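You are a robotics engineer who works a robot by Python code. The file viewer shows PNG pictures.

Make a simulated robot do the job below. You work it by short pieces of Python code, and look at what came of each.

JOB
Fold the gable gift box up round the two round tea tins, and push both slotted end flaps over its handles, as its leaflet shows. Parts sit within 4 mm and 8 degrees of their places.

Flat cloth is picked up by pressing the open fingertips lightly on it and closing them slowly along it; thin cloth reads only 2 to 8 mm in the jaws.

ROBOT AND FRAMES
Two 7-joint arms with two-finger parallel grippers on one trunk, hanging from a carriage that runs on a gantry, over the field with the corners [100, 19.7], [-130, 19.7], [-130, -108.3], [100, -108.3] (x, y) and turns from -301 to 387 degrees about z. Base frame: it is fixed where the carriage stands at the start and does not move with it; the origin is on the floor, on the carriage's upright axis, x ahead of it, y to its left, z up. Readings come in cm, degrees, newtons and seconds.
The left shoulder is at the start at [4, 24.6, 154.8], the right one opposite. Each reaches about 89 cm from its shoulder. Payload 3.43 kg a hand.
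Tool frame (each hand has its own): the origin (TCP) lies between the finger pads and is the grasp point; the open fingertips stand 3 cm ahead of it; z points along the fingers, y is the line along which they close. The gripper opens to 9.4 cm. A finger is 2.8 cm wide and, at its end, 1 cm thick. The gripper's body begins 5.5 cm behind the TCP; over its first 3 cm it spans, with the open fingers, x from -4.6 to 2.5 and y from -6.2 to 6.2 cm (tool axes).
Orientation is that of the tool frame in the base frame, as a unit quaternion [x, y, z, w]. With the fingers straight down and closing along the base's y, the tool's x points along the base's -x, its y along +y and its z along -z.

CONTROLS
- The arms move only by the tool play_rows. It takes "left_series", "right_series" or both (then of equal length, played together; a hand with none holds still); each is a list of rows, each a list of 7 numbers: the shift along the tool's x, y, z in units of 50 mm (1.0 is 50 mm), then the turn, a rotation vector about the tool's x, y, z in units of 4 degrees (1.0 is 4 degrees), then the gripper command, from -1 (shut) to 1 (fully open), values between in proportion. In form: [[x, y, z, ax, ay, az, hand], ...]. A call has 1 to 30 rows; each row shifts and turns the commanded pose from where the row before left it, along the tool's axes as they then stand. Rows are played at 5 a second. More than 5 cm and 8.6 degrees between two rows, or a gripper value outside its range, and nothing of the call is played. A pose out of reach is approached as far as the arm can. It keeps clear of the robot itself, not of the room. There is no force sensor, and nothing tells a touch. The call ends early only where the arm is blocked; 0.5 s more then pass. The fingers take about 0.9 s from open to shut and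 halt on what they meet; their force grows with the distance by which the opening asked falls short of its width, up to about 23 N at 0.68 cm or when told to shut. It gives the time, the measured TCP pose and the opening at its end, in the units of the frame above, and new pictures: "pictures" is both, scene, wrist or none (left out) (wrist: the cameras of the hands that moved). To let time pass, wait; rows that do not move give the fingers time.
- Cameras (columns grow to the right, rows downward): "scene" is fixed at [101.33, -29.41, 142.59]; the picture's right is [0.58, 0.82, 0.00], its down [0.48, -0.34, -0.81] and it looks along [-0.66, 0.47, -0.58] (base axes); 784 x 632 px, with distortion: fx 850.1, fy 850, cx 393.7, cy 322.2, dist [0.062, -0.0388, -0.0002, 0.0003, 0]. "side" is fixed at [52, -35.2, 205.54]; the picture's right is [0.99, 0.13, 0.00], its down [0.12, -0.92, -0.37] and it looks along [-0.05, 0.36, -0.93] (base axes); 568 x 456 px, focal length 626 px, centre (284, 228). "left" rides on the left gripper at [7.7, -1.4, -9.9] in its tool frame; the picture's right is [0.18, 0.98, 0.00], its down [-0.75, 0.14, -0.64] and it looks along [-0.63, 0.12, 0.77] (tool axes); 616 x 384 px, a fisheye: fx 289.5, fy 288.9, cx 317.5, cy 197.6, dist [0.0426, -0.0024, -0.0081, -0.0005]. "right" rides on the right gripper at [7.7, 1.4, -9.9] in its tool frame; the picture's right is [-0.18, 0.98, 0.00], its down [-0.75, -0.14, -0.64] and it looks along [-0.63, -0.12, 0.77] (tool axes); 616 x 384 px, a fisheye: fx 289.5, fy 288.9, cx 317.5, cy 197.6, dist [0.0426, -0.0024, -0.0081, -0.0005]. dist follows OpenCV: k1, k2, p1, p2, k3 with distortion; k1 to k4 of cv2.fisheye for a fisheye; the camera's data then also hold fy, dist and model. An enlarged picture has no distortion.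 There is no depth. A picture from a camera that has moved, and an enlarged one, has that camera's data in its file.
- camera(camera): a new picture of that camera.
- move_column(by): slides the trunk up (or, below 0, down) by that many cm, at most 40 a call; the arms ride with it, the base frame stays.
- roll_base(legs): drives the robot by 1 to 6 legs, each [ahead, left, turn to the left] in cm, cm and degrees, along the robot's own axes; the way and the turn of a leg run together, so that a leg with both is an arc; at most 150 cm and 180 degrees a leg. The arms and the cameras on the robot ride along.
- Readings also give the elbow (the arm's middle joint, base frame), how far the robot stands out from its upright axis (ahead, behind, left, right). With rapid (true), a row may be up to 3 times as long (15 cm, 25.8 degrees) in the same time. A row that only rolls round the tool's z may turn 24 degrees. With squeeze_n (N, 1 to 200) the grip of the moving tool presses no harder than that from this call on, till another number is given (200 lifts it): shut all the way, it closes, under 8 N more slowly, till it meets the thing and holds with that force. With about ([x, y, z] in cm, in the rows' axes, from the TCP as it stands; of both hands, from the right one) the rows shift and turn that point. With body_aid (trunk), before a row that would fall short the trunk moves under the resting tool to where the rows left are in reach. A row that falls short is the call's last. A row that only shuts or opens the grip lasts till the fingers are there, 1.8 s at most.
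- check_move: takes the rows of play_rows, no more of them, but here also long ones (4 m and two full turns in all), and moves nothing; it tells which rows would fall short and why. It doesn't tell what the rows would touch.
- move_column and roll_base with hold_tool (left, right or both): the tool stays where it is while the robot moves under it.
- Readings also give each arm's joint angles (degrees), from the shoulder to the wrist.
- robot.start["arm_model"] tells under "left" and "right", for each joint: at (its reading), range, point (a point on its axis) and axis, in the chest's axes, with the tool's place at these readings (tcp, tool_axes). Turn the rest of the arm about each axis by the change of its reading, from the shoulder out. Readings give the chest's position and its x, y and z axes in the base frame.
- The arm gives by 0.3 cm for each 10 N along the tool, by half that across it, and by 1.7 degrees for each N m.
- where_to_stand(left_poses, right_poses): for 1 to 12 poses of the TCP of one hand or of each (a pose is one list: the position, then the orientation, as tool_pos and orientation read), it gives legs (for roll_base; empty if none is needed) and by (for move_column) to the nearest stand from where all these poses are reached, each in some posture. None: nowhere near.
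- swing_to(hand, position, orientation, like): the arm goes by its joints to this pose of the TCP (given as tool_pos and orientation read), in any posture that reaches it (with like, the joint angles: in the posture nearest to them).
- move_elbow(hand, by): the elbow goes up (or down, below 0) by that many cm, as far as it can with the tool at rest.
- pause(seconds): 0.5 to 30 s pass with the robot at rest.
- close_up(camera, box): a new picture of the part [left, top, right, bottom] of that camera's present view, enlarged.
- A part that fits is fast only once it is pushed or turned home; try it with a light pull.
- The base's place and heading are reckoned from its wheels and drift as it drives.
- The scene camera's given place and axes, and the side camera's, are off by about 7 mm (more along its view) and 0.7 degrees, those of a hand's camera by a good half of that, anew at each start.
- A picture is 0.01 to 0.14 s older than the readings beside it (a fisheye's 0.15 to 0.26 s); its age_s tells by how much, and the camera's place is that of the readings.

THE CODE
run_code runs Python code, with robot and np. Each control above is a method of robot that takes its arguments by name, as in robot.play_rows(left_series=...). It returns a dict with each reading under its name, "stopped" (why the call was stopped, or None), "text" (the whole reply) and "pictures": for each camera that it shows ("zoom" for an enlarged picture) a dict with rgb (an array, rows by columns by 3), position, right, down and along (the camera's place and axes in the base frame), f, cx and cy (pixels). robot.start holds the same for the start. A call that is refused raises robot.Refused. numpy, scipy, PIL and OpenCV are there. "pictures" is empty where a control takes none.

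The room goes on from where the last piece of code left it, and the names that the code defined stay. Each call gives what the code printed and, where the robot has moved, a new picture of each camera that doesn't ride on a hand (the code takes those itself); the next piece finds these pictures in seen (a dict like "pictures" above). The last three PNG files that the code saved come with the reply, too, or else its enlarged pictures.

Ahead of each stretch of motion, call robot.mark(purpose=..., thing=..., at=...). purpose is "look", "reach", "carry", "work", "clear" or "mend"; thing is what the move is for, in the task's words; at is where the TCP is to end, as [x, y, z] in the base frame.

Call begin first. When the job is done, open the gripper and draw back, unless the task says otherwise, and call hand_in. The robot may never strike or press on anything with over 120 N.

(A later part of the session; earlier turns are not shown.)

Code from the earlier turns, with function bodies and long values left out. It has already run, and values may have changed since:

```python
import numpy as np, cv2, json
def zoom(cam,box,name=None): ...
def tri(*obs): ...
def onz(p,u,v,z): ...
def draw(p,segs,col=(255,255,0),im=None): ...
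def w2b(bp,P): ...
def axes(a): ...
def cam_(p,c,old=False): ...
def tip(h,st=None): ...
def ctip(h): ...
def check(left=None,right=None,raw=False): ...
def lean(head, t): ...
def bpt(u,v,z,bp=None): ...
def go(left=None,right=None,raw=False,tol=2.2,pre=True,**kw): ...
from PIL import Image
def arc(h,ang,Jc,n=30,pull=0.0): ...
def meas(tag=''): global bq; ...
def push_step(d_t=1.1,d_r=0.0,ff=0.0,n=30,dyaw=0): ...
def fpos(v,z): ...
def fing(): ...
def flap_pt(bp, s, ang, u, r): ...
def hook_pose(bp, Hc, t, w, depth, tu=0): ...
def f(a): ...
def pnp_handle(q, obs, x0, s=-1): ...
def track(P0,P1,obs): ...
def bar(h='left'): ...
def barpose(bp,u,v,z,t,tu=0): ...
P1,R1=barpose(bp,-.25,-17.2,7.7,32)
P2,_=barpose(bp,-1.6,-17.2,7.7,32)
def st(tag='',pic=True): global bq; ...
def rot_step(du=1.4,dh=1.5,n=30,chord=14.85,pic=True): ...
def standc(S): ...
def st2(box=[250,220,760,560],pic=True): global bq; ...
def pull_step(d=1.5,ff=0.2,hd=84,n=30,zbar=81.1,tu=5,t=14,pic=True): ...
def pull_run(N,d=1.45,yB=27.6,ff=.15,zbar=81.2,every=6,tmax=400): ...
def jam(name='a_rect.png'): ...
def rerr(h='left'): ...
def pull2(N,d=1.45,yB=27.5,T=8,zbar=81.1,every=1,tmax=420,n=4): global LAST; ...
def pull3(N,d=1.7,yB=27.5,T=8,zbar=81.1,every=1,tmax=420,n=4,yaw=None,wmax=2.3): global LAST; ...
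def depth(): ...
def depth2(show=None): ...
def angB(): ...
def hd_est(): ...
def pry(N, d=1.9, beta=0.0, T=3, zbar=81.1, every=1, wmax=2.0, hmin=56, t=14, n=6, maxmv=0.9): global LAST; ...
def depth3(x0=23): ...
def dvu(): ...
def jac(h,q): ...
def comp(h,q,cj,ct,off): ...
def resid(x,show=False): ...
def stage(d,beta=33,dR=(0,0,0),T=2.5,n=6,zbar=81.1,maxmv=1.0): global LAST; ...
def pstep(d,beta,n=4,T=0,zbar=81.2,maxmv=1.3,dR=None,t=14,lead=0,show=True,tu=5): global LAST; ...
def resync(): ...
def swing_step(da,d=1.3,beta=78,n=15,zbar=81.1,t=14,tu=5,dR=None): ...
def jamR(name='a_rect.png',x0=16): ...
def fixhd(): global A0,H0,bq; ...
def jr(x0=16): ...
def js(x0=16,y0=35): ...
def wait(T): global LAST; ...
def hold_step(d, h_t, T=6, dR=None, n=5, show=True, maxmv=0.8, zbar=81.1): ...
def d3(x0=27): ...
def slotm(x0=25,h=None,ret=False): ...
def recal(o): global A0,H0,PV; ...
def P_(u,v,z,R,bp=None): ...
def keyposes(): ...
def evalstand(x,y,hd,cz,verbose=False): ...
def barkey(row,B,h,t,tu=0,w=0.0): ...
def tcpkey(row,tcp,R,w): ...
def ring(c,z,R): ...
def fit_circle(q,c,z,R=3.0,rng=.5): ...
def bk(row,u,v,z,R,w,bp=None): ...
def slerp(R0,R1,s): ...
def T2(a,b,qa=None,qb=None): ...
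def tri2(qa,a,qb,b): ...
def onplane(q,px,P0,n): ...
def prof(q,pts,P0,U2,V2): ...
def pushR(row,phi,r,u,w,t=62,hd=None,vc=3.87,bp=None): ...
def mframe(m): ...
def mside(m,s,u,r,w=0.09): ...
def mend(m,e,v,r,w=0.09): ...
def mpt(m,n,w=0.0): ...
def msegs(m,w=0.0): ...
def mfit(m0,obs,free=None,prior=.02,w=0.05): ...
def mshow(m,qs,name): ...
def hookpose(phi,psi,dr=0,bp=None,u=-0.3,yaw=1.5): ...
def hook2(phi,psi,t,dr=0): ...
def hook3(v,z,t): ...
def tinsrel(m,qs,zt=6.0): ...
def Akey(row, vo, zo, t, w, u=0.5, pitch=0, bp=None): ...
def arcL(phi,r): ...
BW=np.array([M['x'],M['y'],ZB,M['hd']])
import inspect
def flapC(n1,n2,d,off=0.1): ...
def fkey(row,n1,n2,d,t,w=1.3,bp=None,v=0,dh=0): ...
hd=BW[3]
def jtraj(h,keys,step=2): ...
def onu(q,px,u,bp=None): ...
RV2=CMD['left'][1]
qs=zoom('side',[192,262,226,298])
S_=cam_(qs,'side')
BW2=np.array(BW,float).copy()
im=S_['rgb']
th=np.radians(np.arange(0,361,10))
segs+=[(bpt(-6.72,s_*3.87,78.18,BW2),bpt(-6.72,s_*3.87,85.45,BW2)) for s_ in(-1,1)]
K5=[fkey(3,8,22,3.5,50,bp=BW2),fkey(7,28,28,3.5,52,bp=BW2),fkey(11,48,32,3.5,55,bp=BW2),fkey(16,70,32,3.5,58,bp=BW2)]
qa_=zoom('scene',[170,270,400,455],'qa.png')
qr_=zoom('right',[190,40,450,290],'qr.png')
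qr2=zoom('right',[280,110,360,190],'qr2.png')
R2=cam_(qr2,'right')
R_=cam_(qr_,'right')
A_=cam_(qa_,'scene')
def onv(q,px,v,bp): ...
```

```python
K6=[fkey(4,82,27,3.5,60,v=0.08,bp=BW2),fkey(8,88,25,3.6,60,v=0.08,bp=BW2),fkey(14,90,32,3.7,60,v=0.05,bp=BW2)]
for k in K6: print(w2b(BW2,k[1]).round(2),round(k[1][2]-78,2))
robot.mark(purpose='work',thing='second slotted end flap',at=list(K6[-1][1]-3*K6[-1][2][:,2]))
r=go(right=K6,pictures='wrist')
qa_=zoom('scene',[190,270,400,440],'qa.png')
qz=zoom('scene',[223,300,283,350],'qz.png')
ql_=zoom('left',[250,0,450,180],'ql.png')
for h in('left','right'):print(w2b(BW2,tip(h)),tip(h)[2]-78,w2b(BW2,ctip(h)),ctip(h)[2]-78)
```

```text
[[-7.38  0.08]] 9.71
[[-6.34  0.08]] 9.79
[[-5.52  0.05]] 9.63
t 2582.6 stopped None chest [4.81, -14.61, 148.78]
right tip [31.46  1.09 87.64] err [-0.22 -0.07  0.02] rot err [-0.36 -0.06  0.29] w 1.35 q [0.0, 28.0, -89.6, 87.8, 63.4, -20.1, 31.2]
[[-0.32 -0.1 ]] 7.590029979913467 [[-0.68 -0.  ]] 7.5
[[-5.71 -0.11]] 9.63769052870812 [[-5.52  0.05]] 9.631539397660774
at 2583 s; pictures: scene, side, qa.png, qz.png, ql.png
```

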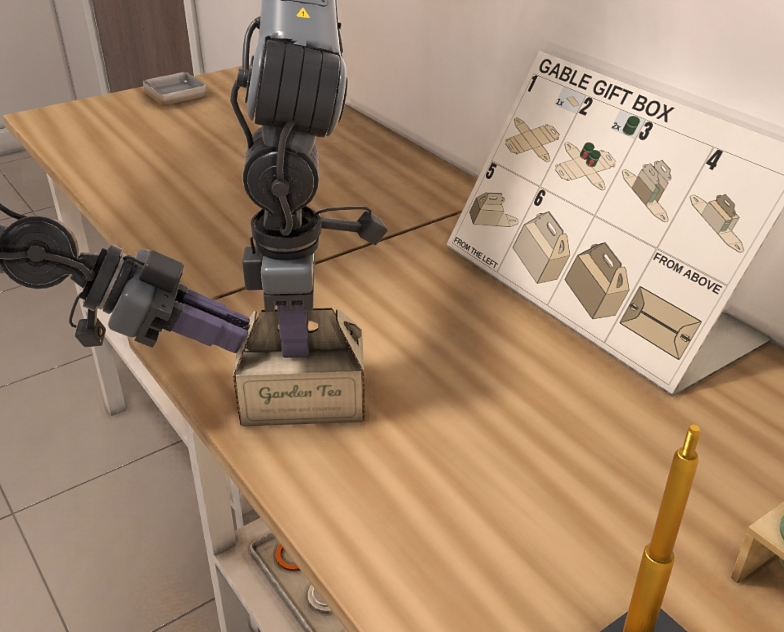

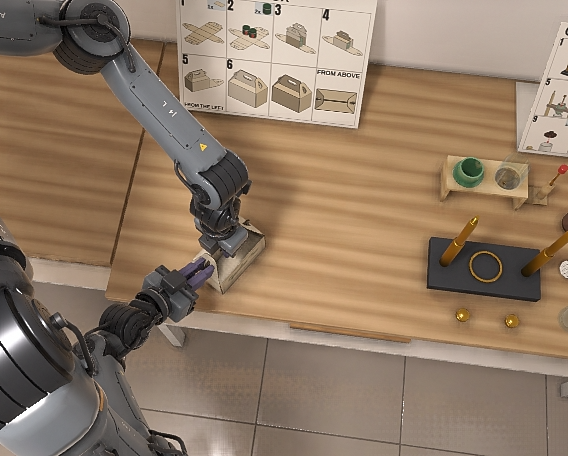

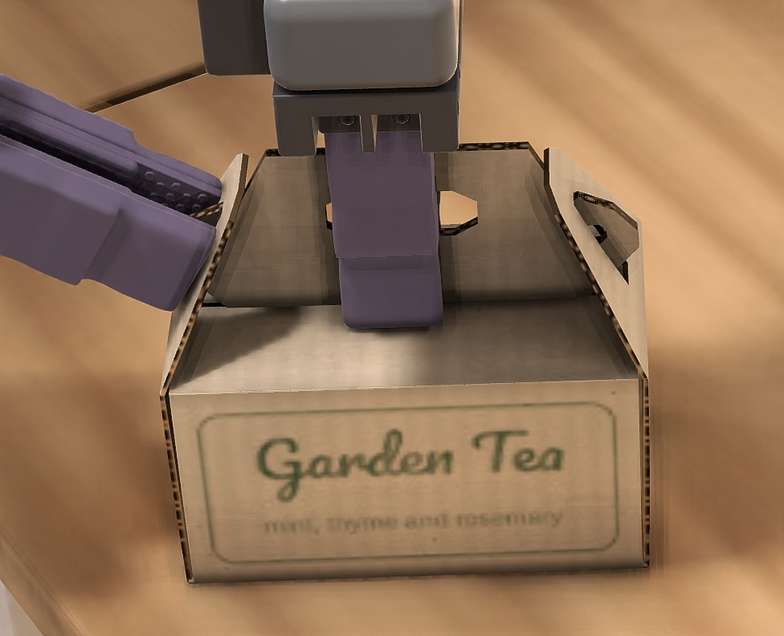

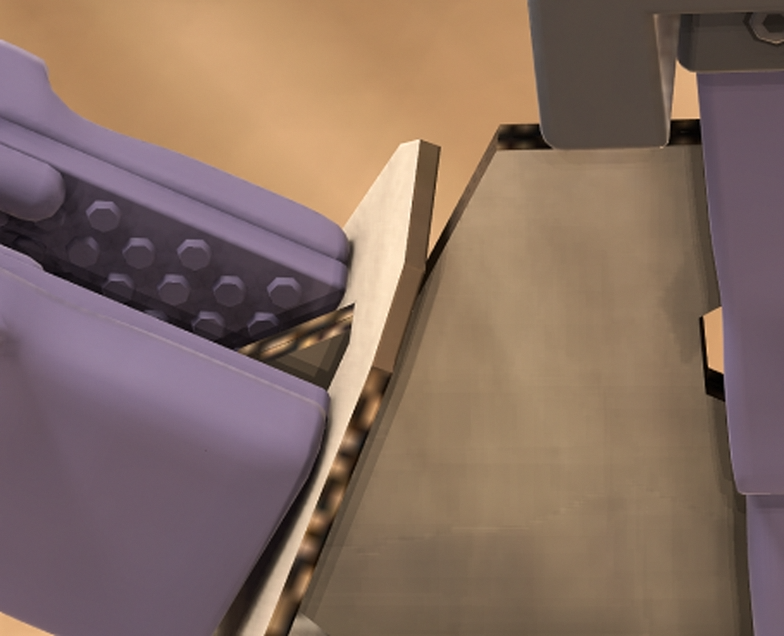

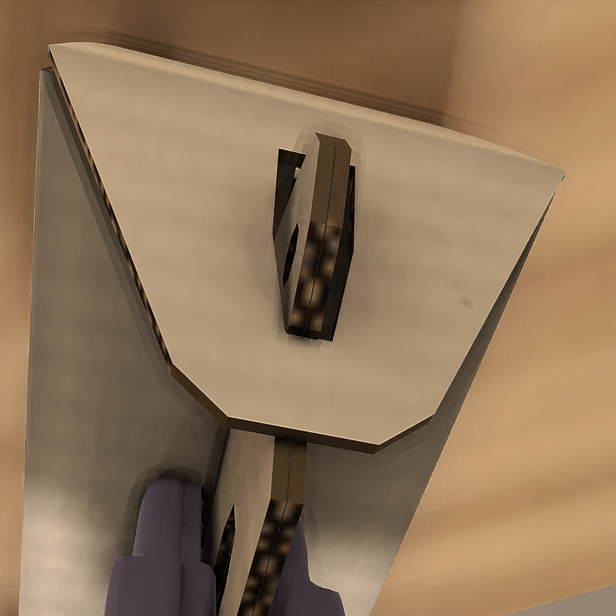

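```python
kr=bk(5,-5.02,0.0,9.45,lean(hd,60),1.3,BW2);kl=bk(5,-0.95,0,7.45,RV2,0,BW2)
robot.mark(purpose='work',thing='second slotted end flap, pressed home',at=list(kr[1]-3*kr[2][:,2]))
r=go(left=[kl],right=[kr],pictures='wrist')
qa_=zoom('scene',[190,270,400,440],'qa.png')
qz=zoom('scene',[223,300,283,350],'qz.png')
ql_=zoom('left',[250,0,450,180],'ql.png')
for h in('left','right'):print(w2b(BW2,tip(h)),tip(h)[2]-78,w2b(BW2,ctip(h)),ctip(h)[2]-78)
```

```text
t 2583.6 stopped None chest [4.81, -14.62, 148.79]
left tip [34.35  5.66 85.56] err [0.24 0.61 0.11] rot err [-0.    0.    0.16] w 0.77 q [61.7, -9.3, -121.5, 63.2, -54.5, -14.0, -1.4]
right tip [31.59  1.27 87.55] err [-0.33 -0.34  0.11] rot err [-0.35 -0.17  0.13] w 1.35 q [0.1, 27.7, -89.4, 87.3, 63.2, -20.0, 31.3]
[[-0.3  -0.12]] 7.560000000000002 [[-0.95  0.  ]] 7.450000000000003
[[-5.49 -0.1 ]] 9.550734204553407 [[-5.02  0.  ]] 9.450000000000003
at 2584 s; pictures: scene, side, qa.png, qz.png, ql.png
```

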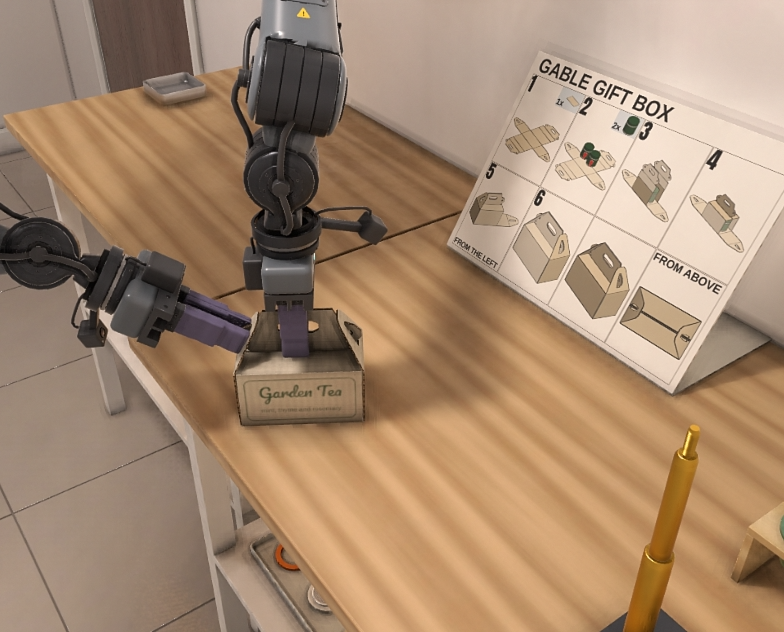

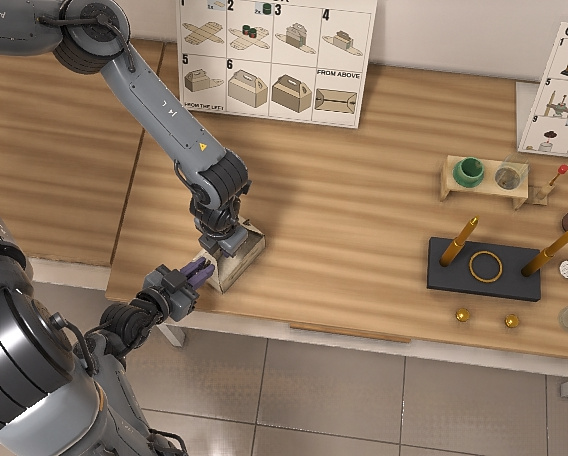

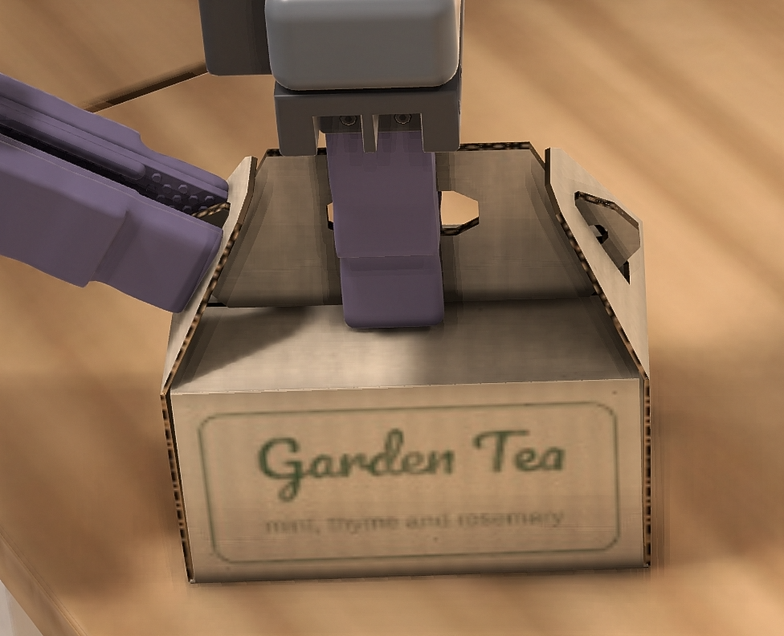

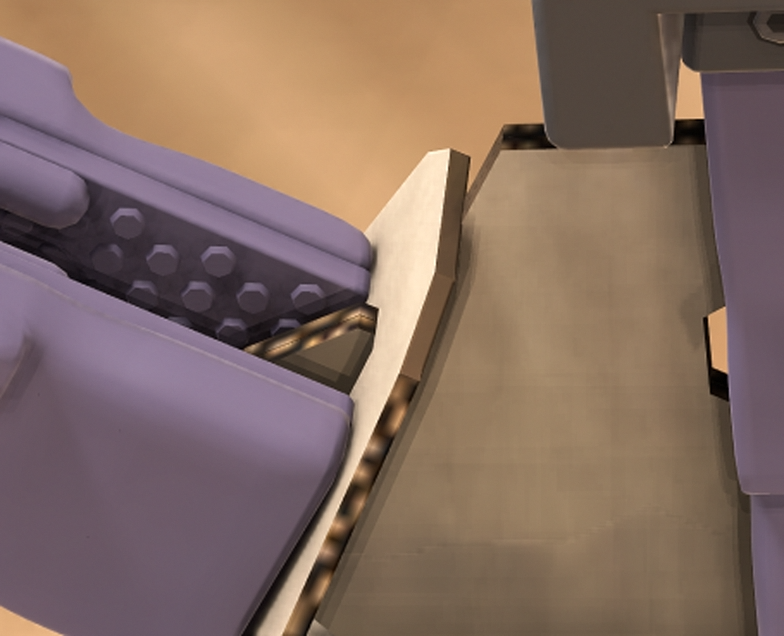

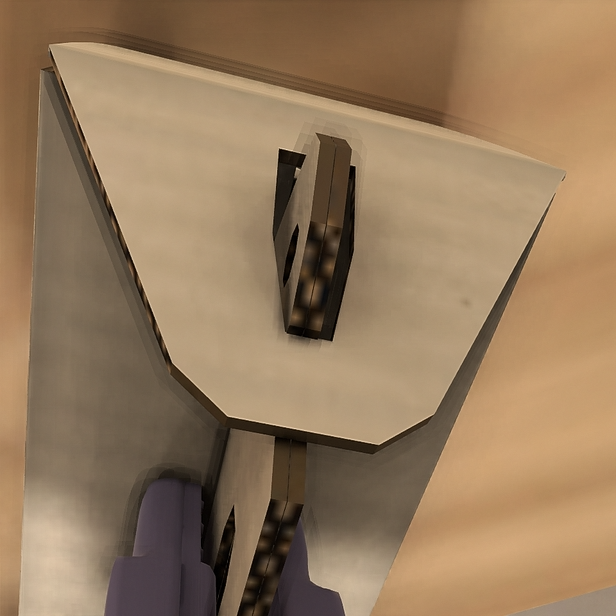

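```python
kr=[bk(3,-6.2,0,10.0,lean(hd,60),1.3,BW2),bk(12,-18,0,17.5,lean(hd,55),9.4,BW2)]
kl=[bk(3,-0.42,-0.05,7.45,RV2,0,BW2)]
robot.mark(purpose='clear',thing='second slotted end flap',at=list(kr[-1][1]-3*kr[-1][2][:,2]))
r=go(left=kl,right=kr,pictures='wrist')
qa_=zoom('scene',[190,270,400,440],'qa.png')
qz=zoom('scene',[223,300,283,350],'qz.png')
qr_=zoom('right',[190,40,450,290],'qr.png')
for h in('left','right'):print(w2b(BW2,tip(h)),tip(h)[2]-78,w2b(BW2,ctip(h)),ctip(h)[2]-78)
```

```text
t 2586.5 stopped None chest [4.78, -14.62, 148.82]
left tip [34.38  5.49 85.5 ] err [ 0.04 -0.02  0.05] rot err [-0.21  0.15  0.16] w 0.77 q [61.7, -9.4, -121.4, 63.2, -54.7, -13.8, -1.4]
right tip [24.94 -9.34 95.44] err [ 0.01 -0.02 -0.07] rot err [ 0.21 -0.12  0.28] w 9.4 q [-20.4, 37.4, -84.1, 112.0, 70.1, -13.6, 11.6]
[[-0.43 -0.  ]] 7.500030008852605 [[-0.42 -0.05]] 7.450000000000003
[[-18.     0.01]] 17.43959227167494 [[-18.   0.]] 17.499999999999986
at 2586 s; pictures: scene, side, qa.png, qz.png, qr.png
```

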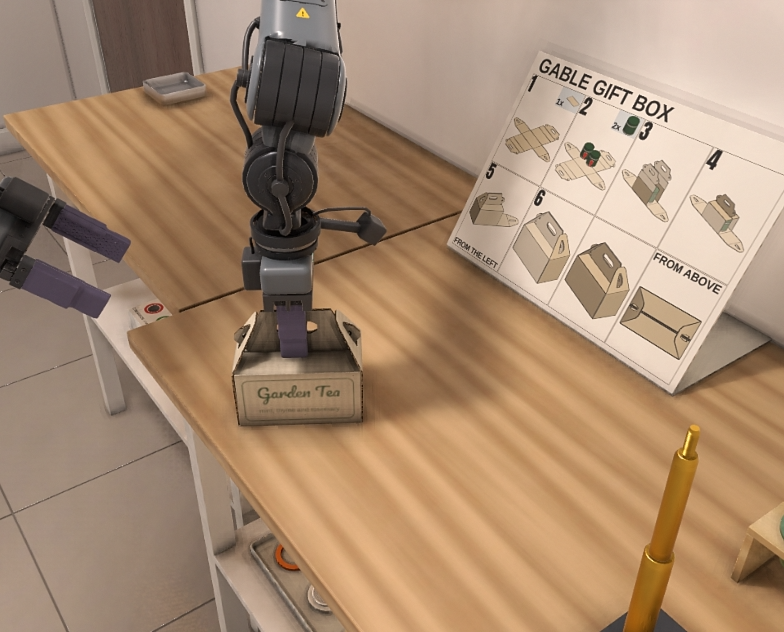

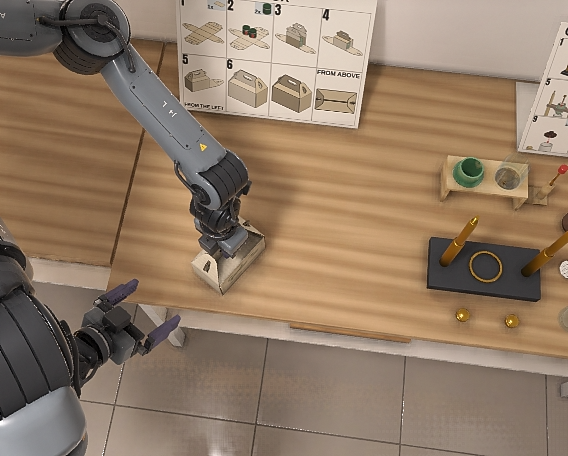

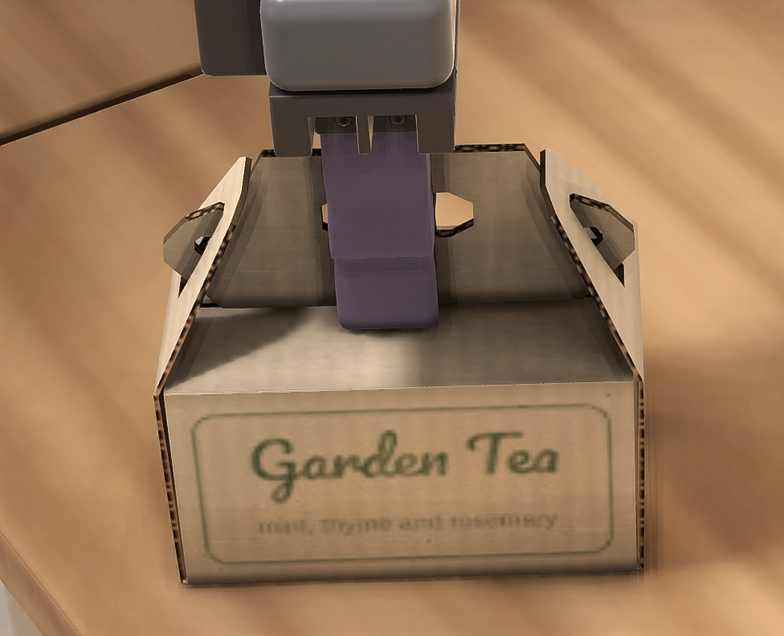

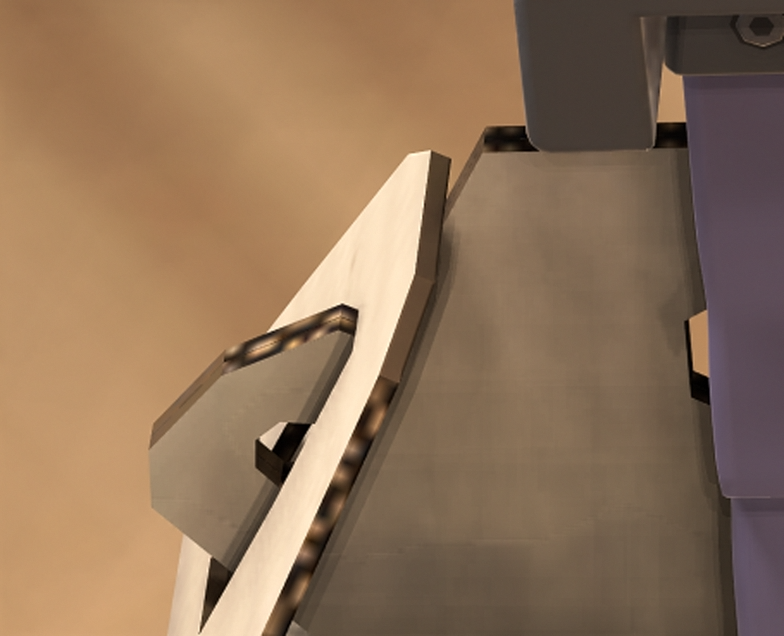

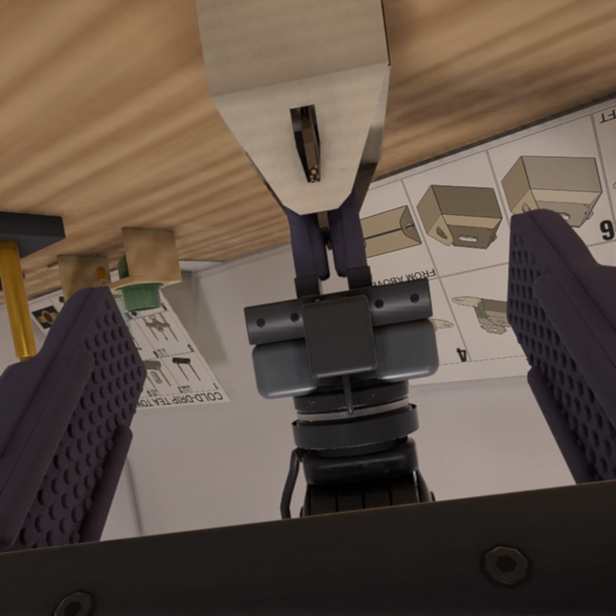

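```python
s0=robot.start['pictures'];print(s0.keys())
sc=robot.camera(camera='scene')['pictures']['scene'];sd=robot.camera(camera='side')['pictures']['side']
Image.fromarray(np.hstack([s0['scene']['rgb'][20:420,400:784],sc['rgb'][20:420,400:784]])).resize((1536,800),Image.LANCZOS).save('cmp1.png')
if 'side' in s0: Image.fromarray(np.hstack([s0['side']['rgb'][0:170,140:440],sd['rgb'][0:170,140:440]])).resize((1800,510),Image.LANCZOS).save('cmp2.png')
qs=zoom('side',[160,0,400,192],'qs.png')
```

```text
dict_keys(['scene', 'right', 'left', 'side'])
at 2586 s; pictures: cmp1.png, cmp2.png, qs.png
```

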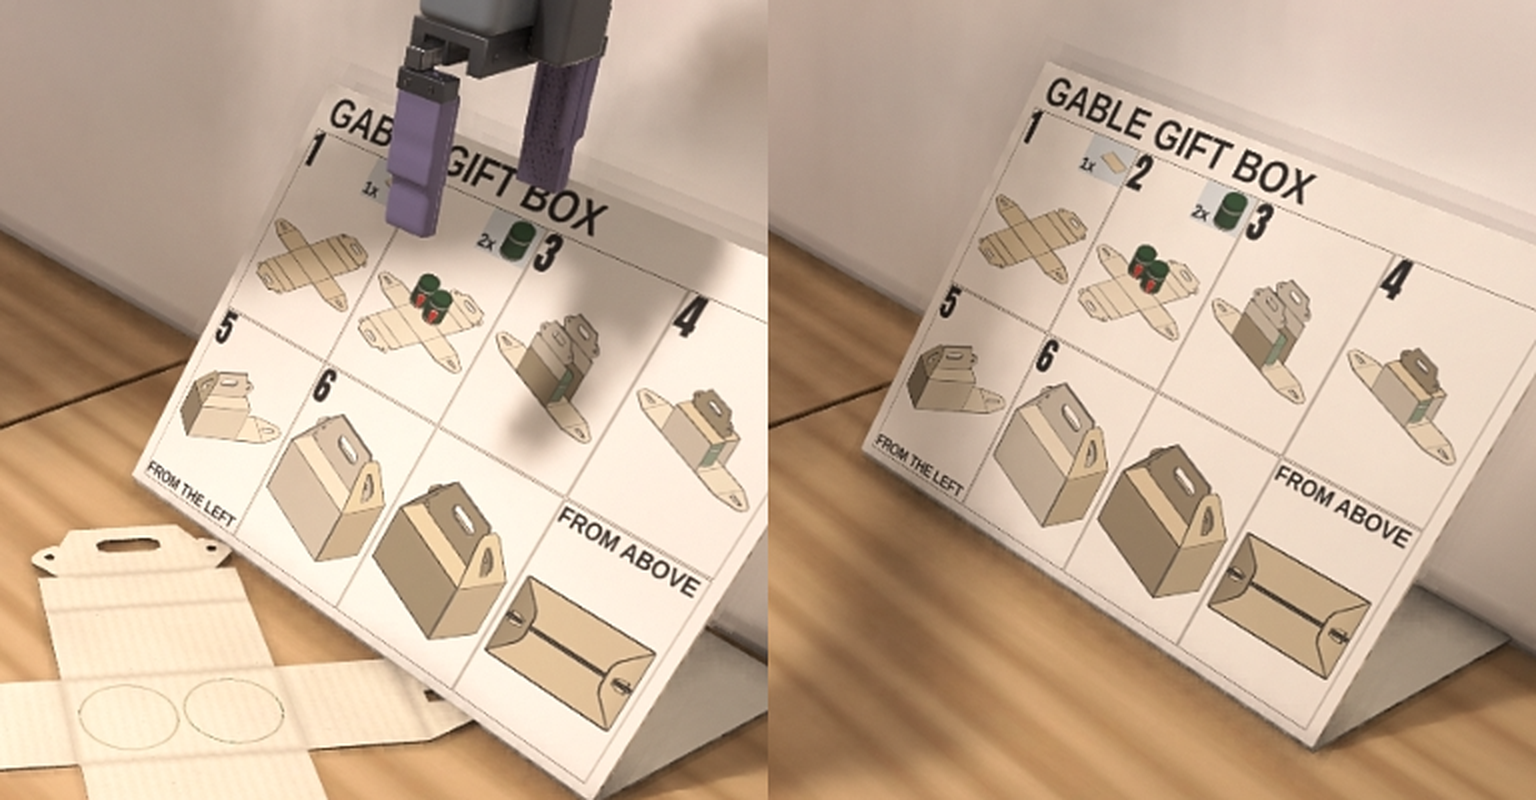

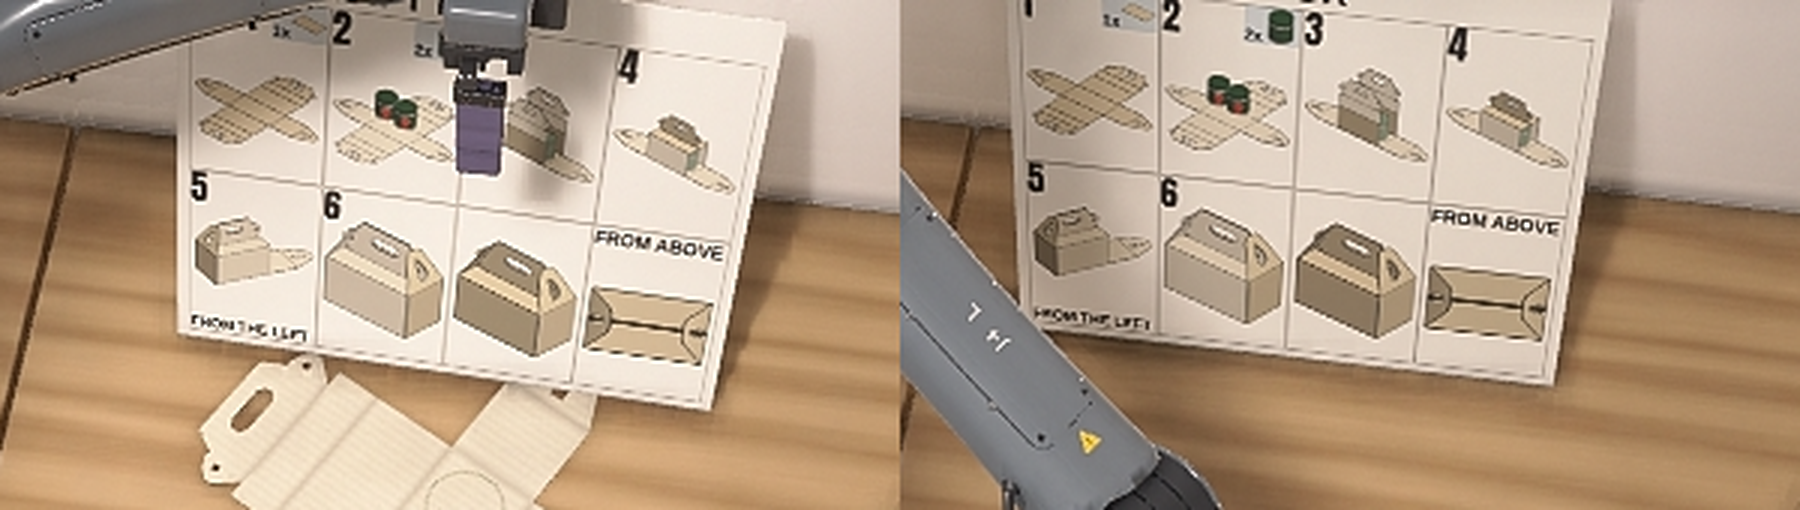

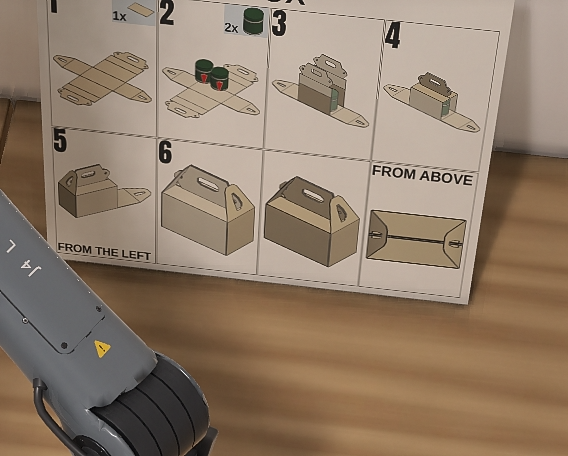

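```python
Sc=cam_(sc,'scene');Sd=cam_(sd,'side')
for n,px in [('now BL',(447.5,243.5)),('now BR',(671,389)),('was BL',(466.5,256.5)),('was BR',(695,417.5))]: print(n,onz(Sc,*px,78.7).round(2))
for n,px in [('now BR',(140+(1555-900)/3,383/3)),('was BL',(140+178/3,333/3)),('was BR',(140+711/3,409/3))]: print('side',n,onz(Sd,*px,78.5).round(2))
nb=np.array([0,-np.cos(np.radians(30)),np.sin(np.radians(30))])
BL=onz(Sc,447.5,243.5,78.7);print('top left',np.round(onplane(Sc,(539,51.5),BL,nb),2))
print('side left edge',np.round(onplane(Sd,(140+(1010-900)/3,150/3),BL,nb),2))
RP=lean(270,-40);print(RP.round(2),RV2.round(2))
e=BL+np.array([0,np.sin(np.radians(30)),np.cos(np.radians(30))])*16;print('edge pt',e)
```

```text
now BL [17.32 41.33 78.7 ]
now BR [58.42 41.82 78.7 ]
was BL [21.8  41.28 78.7 ]
was BR [63.19 40.08 78.7 ]
side now BR [59.02 41.71 78.5 ]
side was BL [21.45 41.35 78.5 ]
side was BR [63.52 39.97 78.5 ]
top left [ 17.23  56.14 104.34]
side left edge [16.67 48.54 91.18]
[[ 0.    1.    0.  ]
 [ 0.77 -0.    0.64]
 [ 0.64 -0.   -0.77]] [[ 0.54  0.84 -0.  ]
 [ 0.84 -0.54  0.  ]
 [-0.    0.   -1.  ]]
edge pt [17.32 49.33 92.56]
at 2586 s; pictures: none, as the robot has not moved
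```

```python
kl=[bk(1,-0.42,-0.05,7.5,RV2,3.0,BW2),bk(4,-0.42,-0.05,7.8,RV2,3.0,BW2),bk(8,-0.42,-0.05,14.5,RV2,3.0,BW2),(12,np.array([32.5,9.5,99.0]),slerp(RV2,RP,0.2),3.0)]
robot.mark(purpose='clear',thing='handles of the finished gift box',at=list(kl[-1][1]-3*kl[-1][2][:,2]))
r=go(left=kl,pictures='wrist')
qa_=zoom('scene',[190,270,400,440],'qa.png')
qs=zoom('side',[175,205,285,305],'qs.png')
qr_=zoom('right',[230,30,400,200],'qr.png')
```

```text
t 2589.7 stopped None chest [4.78, -14.62, 148.82]
left tip [32.54  9.58 99.13] err [0.04 0.09 0.13] rot err [-0.19 -0.14  0.29] w 3.0 q [75.4, -0.3, -111.8, 91.6, -73.4, -21.8, 22.3]
at 2590 s; pictures: scene, side, qa.png, qs.png, qr.png
```

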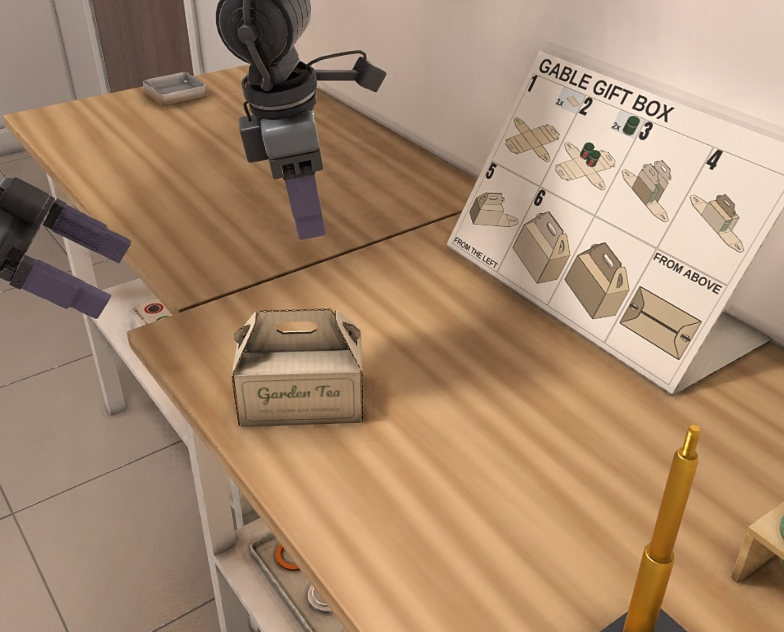

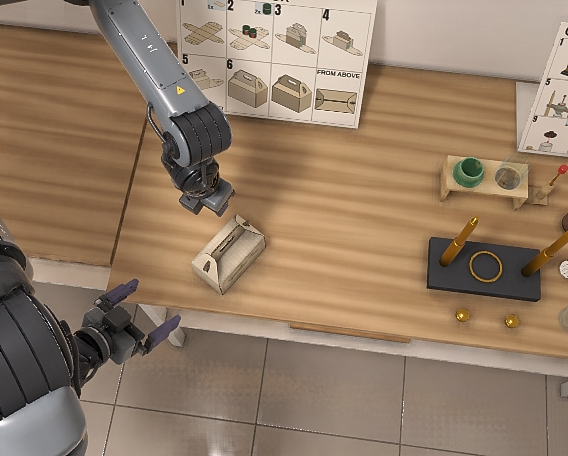

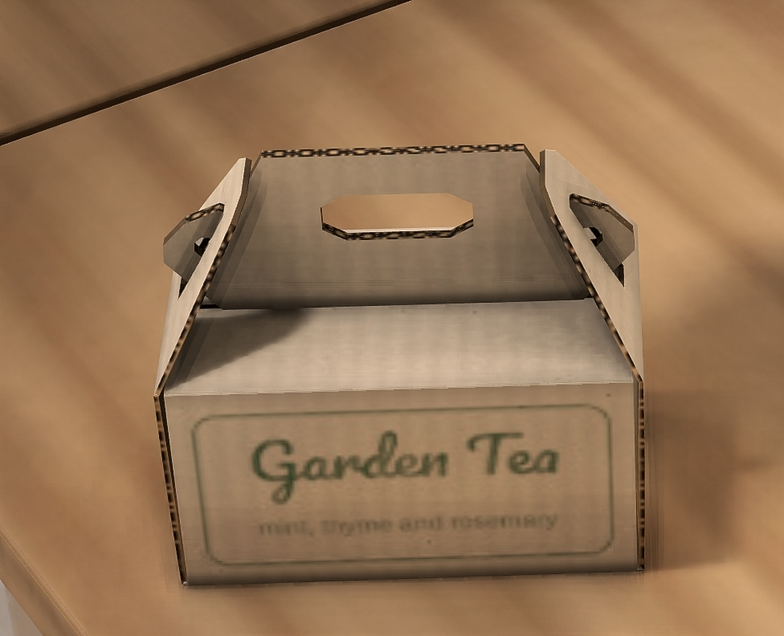

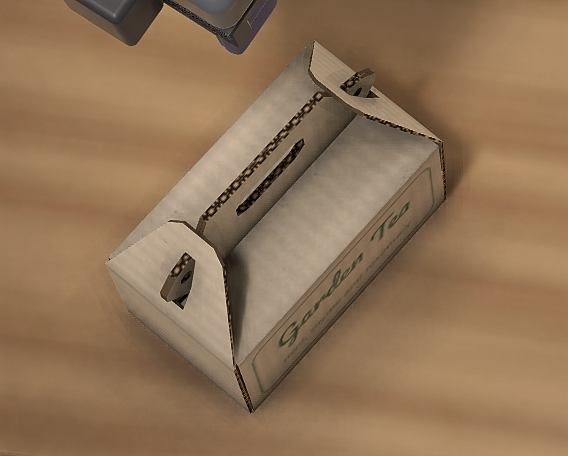

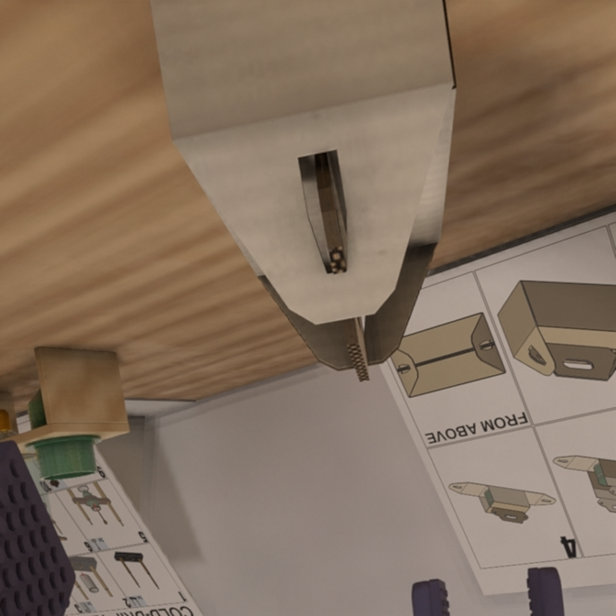

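```python
zP=RP[:,2];T0=np.array([12.0,50.5,91.1])
KS=[(6,np.array([20.5,28.0,101.0]),slerp(RV2,RP,0.7),3.0),(11,T0-7*zP+[0.2,0,0],RP,3.0),(15,T0,RP,3.0)]
check(left=KS+[(23,T0+[7,0,0],RP,3.0)])
jtraj('left',KS+[(23,T0+[7,0,0],RP,3.0)])
```

```text
left_series 23 max step 4.7 turn 5.7
every row is in reach
1 [  83.   -3. -121.   94.  -66.  -16.   28.] 0.0 18.3
3 [  87.    2. -126.  103.  -67.  -22.   37.] 0.0 17.0
5 [  89.   10. -131.  110.  -70.  -31.   45.] 0.0 13.7
7 [  87.   20. -132.  110.  -73.  -40.   43.] 0.0 11.5
9 [  77.   37. -123.  104.  -70.  -54.   27.] 0.0 14.1
11 [ 51.  52. -91.  98. -50. -66. -14.] 0.0 33.7
13 [ 37.  52. -76.  90. -27. -65. -43.] 0.0 49.8
15 [ 32.  50. -72.  85. -18. -63. -54.] 0.0 52.2
17 [ 31.  48. -69.  84. -17. -64. -58.] 0.0 51.4
19 [ 32.  44. -68.  81. -17. -64. -59.] 0.0 50.5
21 [ 33.  41. -67.  78. -17. -65. -60.] 0.0 50.0
23 [ 34.  39. -67.  76. -17. -65. -61.] 0.0 49.8
at 2590 s; pictures: scene, side
```

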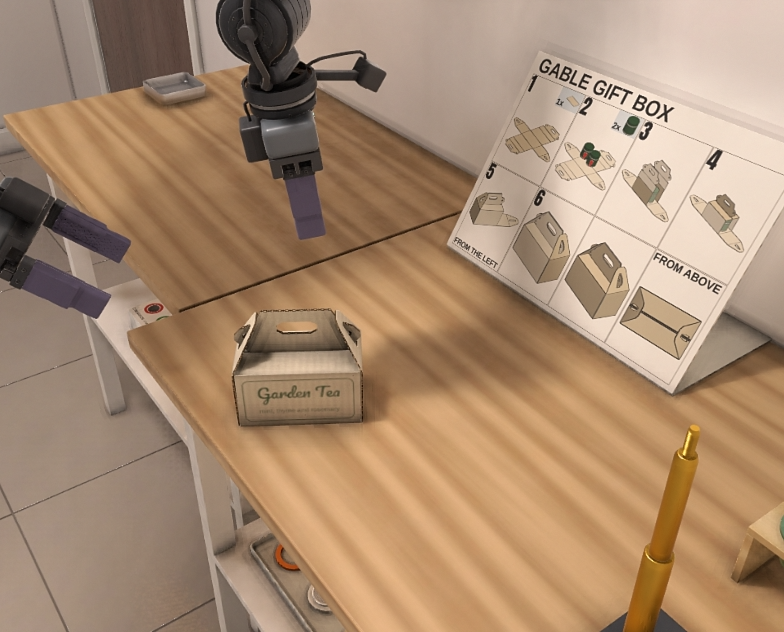

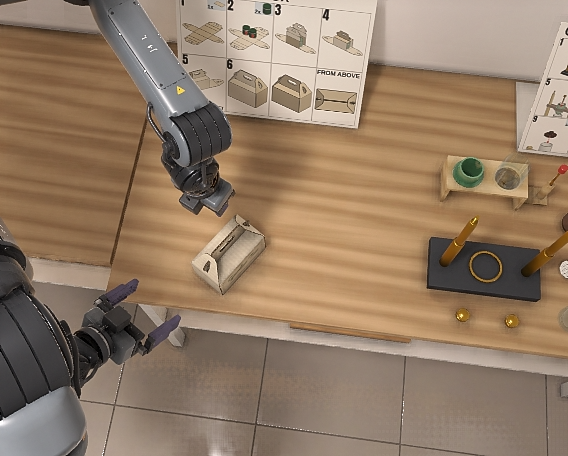

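```python
KS=[(7,np.array([20.5,28.0,101.0]),slerp(RV2,RP,0.7),3.0),(13,T0-7*zP+[0.2,0,0],RP,3.0),(17,T0,RP,3.0)]
robot.mark(purpose='mend',thing='leaflet stand, shifted earlier',at=list(T0-3*zP))
r=go(left=KS,pictures='wrist')
wl=r['pictures']['left'];Image.fromarray(wl['rgb']).resize((1232,768)).save('w.png')
qa_=zoom('scene',[380,20,620,260],'qa.png')
```

```text
t 2593.5 stopped None chest [4.78, -14.62, 148.82]
left tip [11.85 50.41 91.14] err [-0.15 -0.08  0.04] rot err [-0.13 -0.29  0.33] w 3.0 q [69.9, 41.1, -125.9, 83.4, -37.3, -49.7, -3.2]
at 2593 s; pictures: scene, side, w.png, qa.png
```

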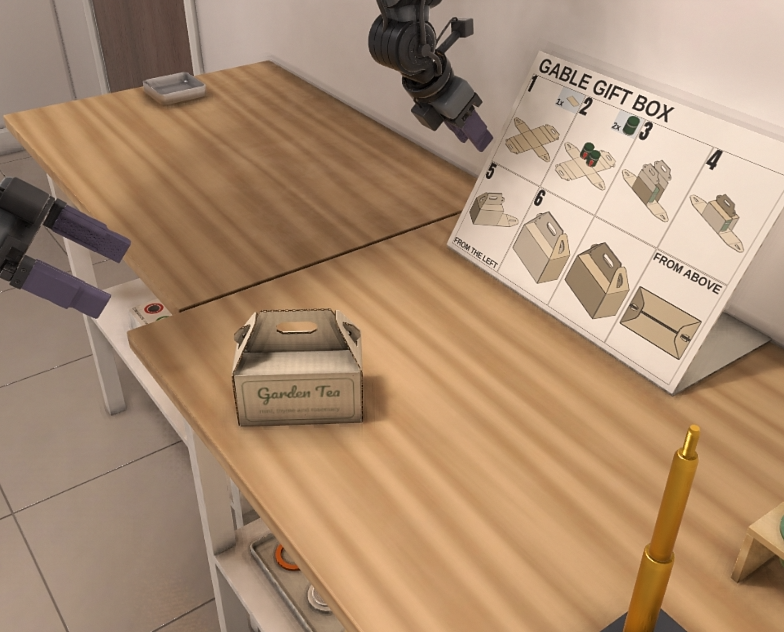

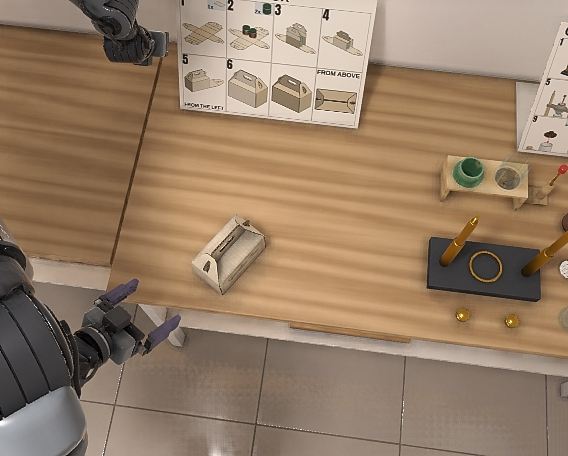

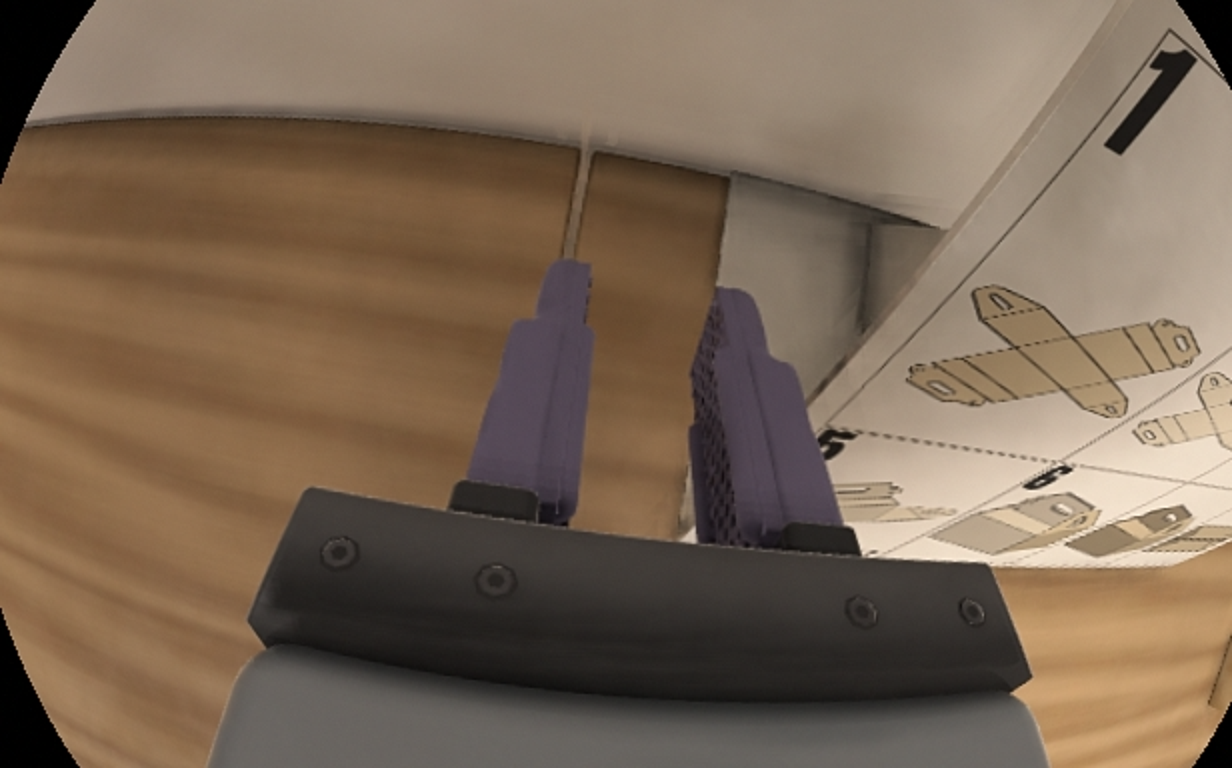

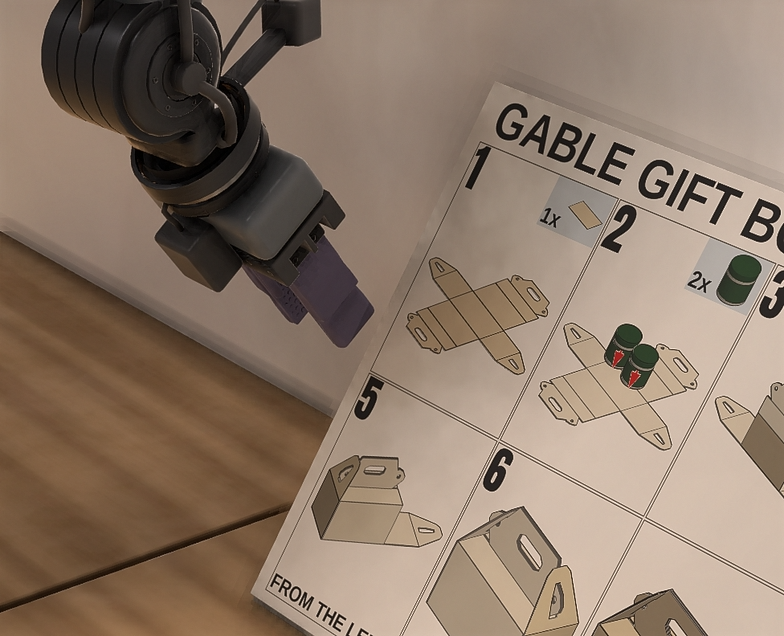

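```python
WL=cam_(wl,'left');A_=cam_(qa_,'scene');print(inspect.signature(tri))
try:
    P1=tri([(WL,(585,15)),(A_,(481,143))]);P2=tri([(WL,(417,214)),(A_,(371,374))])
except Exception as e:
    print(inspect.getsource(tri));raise
print(P1,P2)
P2_=np.array(P2[0] if isinstance(P2,tuple) else P2)
for px in [(500,100),(455,153),(420,194)]: print(np.round(onplane(WL,px,P2_,nb),2))
print('tip depth behind face',((P2_-tip('left'))@nb).round(2))
```

```text
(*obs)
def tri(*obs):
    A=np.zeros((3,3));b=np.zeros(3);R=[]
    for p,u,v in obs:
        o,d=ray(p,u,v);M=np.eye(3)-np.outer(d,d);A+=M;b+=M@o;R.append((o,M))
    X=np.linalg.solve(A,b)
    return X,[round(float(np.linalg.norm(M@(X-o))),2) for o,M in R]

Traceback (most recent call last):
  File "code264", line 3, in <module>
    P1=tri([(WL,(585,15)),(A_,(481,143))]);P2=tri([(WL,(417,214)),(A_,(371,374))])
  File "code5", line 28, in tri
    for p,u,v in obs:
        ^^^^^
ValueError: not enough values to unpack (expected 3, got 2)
at 2593 s; pictures: none, as the robot has not moved
```

```python
P1=tri((WL,585,15),(A_,481,143));P2=tri((WL,417,214),(A_,371,374));print(P1,P2)
P2_=P2[0]
for px in [(500,100),(455,153),(420,194)]: print(np.round(onplane(WL,px,P2_,nb),2))
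print('tip depth behind face',((P2_-tip('left'))@nb).round(2),((P1[0]-tip('left'))@nb).round(2))
```

```text
(array([ 17.89,  55.02, 101.76]), [0.17, 0.17]) (array([18.18, 48.32, 90.36]), [0.13, 0.13])
[17.12 52.88 98.26]
[17.13 51.26 95.45]
[17.25 49.48 92.38]
tip depth behind face 1.43 1.32
at 2593 s; pictures: none, as the robot has not moved
```

```python
T1=T0+0.5*zP
KP=[(4,T1+[2.3,0,0],RP,3.0),(13,T1+[7.3,-0.2,0],RP,3.0)]
robot.mark(purpose='mend',thing='leaflet stand, slid back to its place',at=list(KP[-1][1]-3*zP))
r=go(left=KP,pictures='wrist')
sc=robot.camera(camera='scene')['pictures']['scene'];sd=robot.camera(camera='side')['pictures']['side']
Image.fromarray(np.hstack([s0['scene']['rgb'][20:440,400:784],sc['rgb'][20:440,400:784]])).resize((1536,840),Image.LANCZOS).save('cmp1.png')
Image.fromarray(np.hstack([s0['side']['rgb'][0:170,140:440],sd['rgb'][0:170,140:440]])).resize((1800,510),Image.LANCZOS).save('cmp2.png')
```

```text
t 2596.4 stopped None chest [4.77, -14.62, 148.82]
left tip [19.17 50.77 90.7 ] err [-0.13  0.16 -0.02] rot err [-0.13 -0.29  0.33] w 2.99 q [67.1, 31.2, -119.4, 71.1, -42.9, -46.2, -3.0]
at 2596 s; pictures: scene, side, cmp1.png, cmp2.png
```

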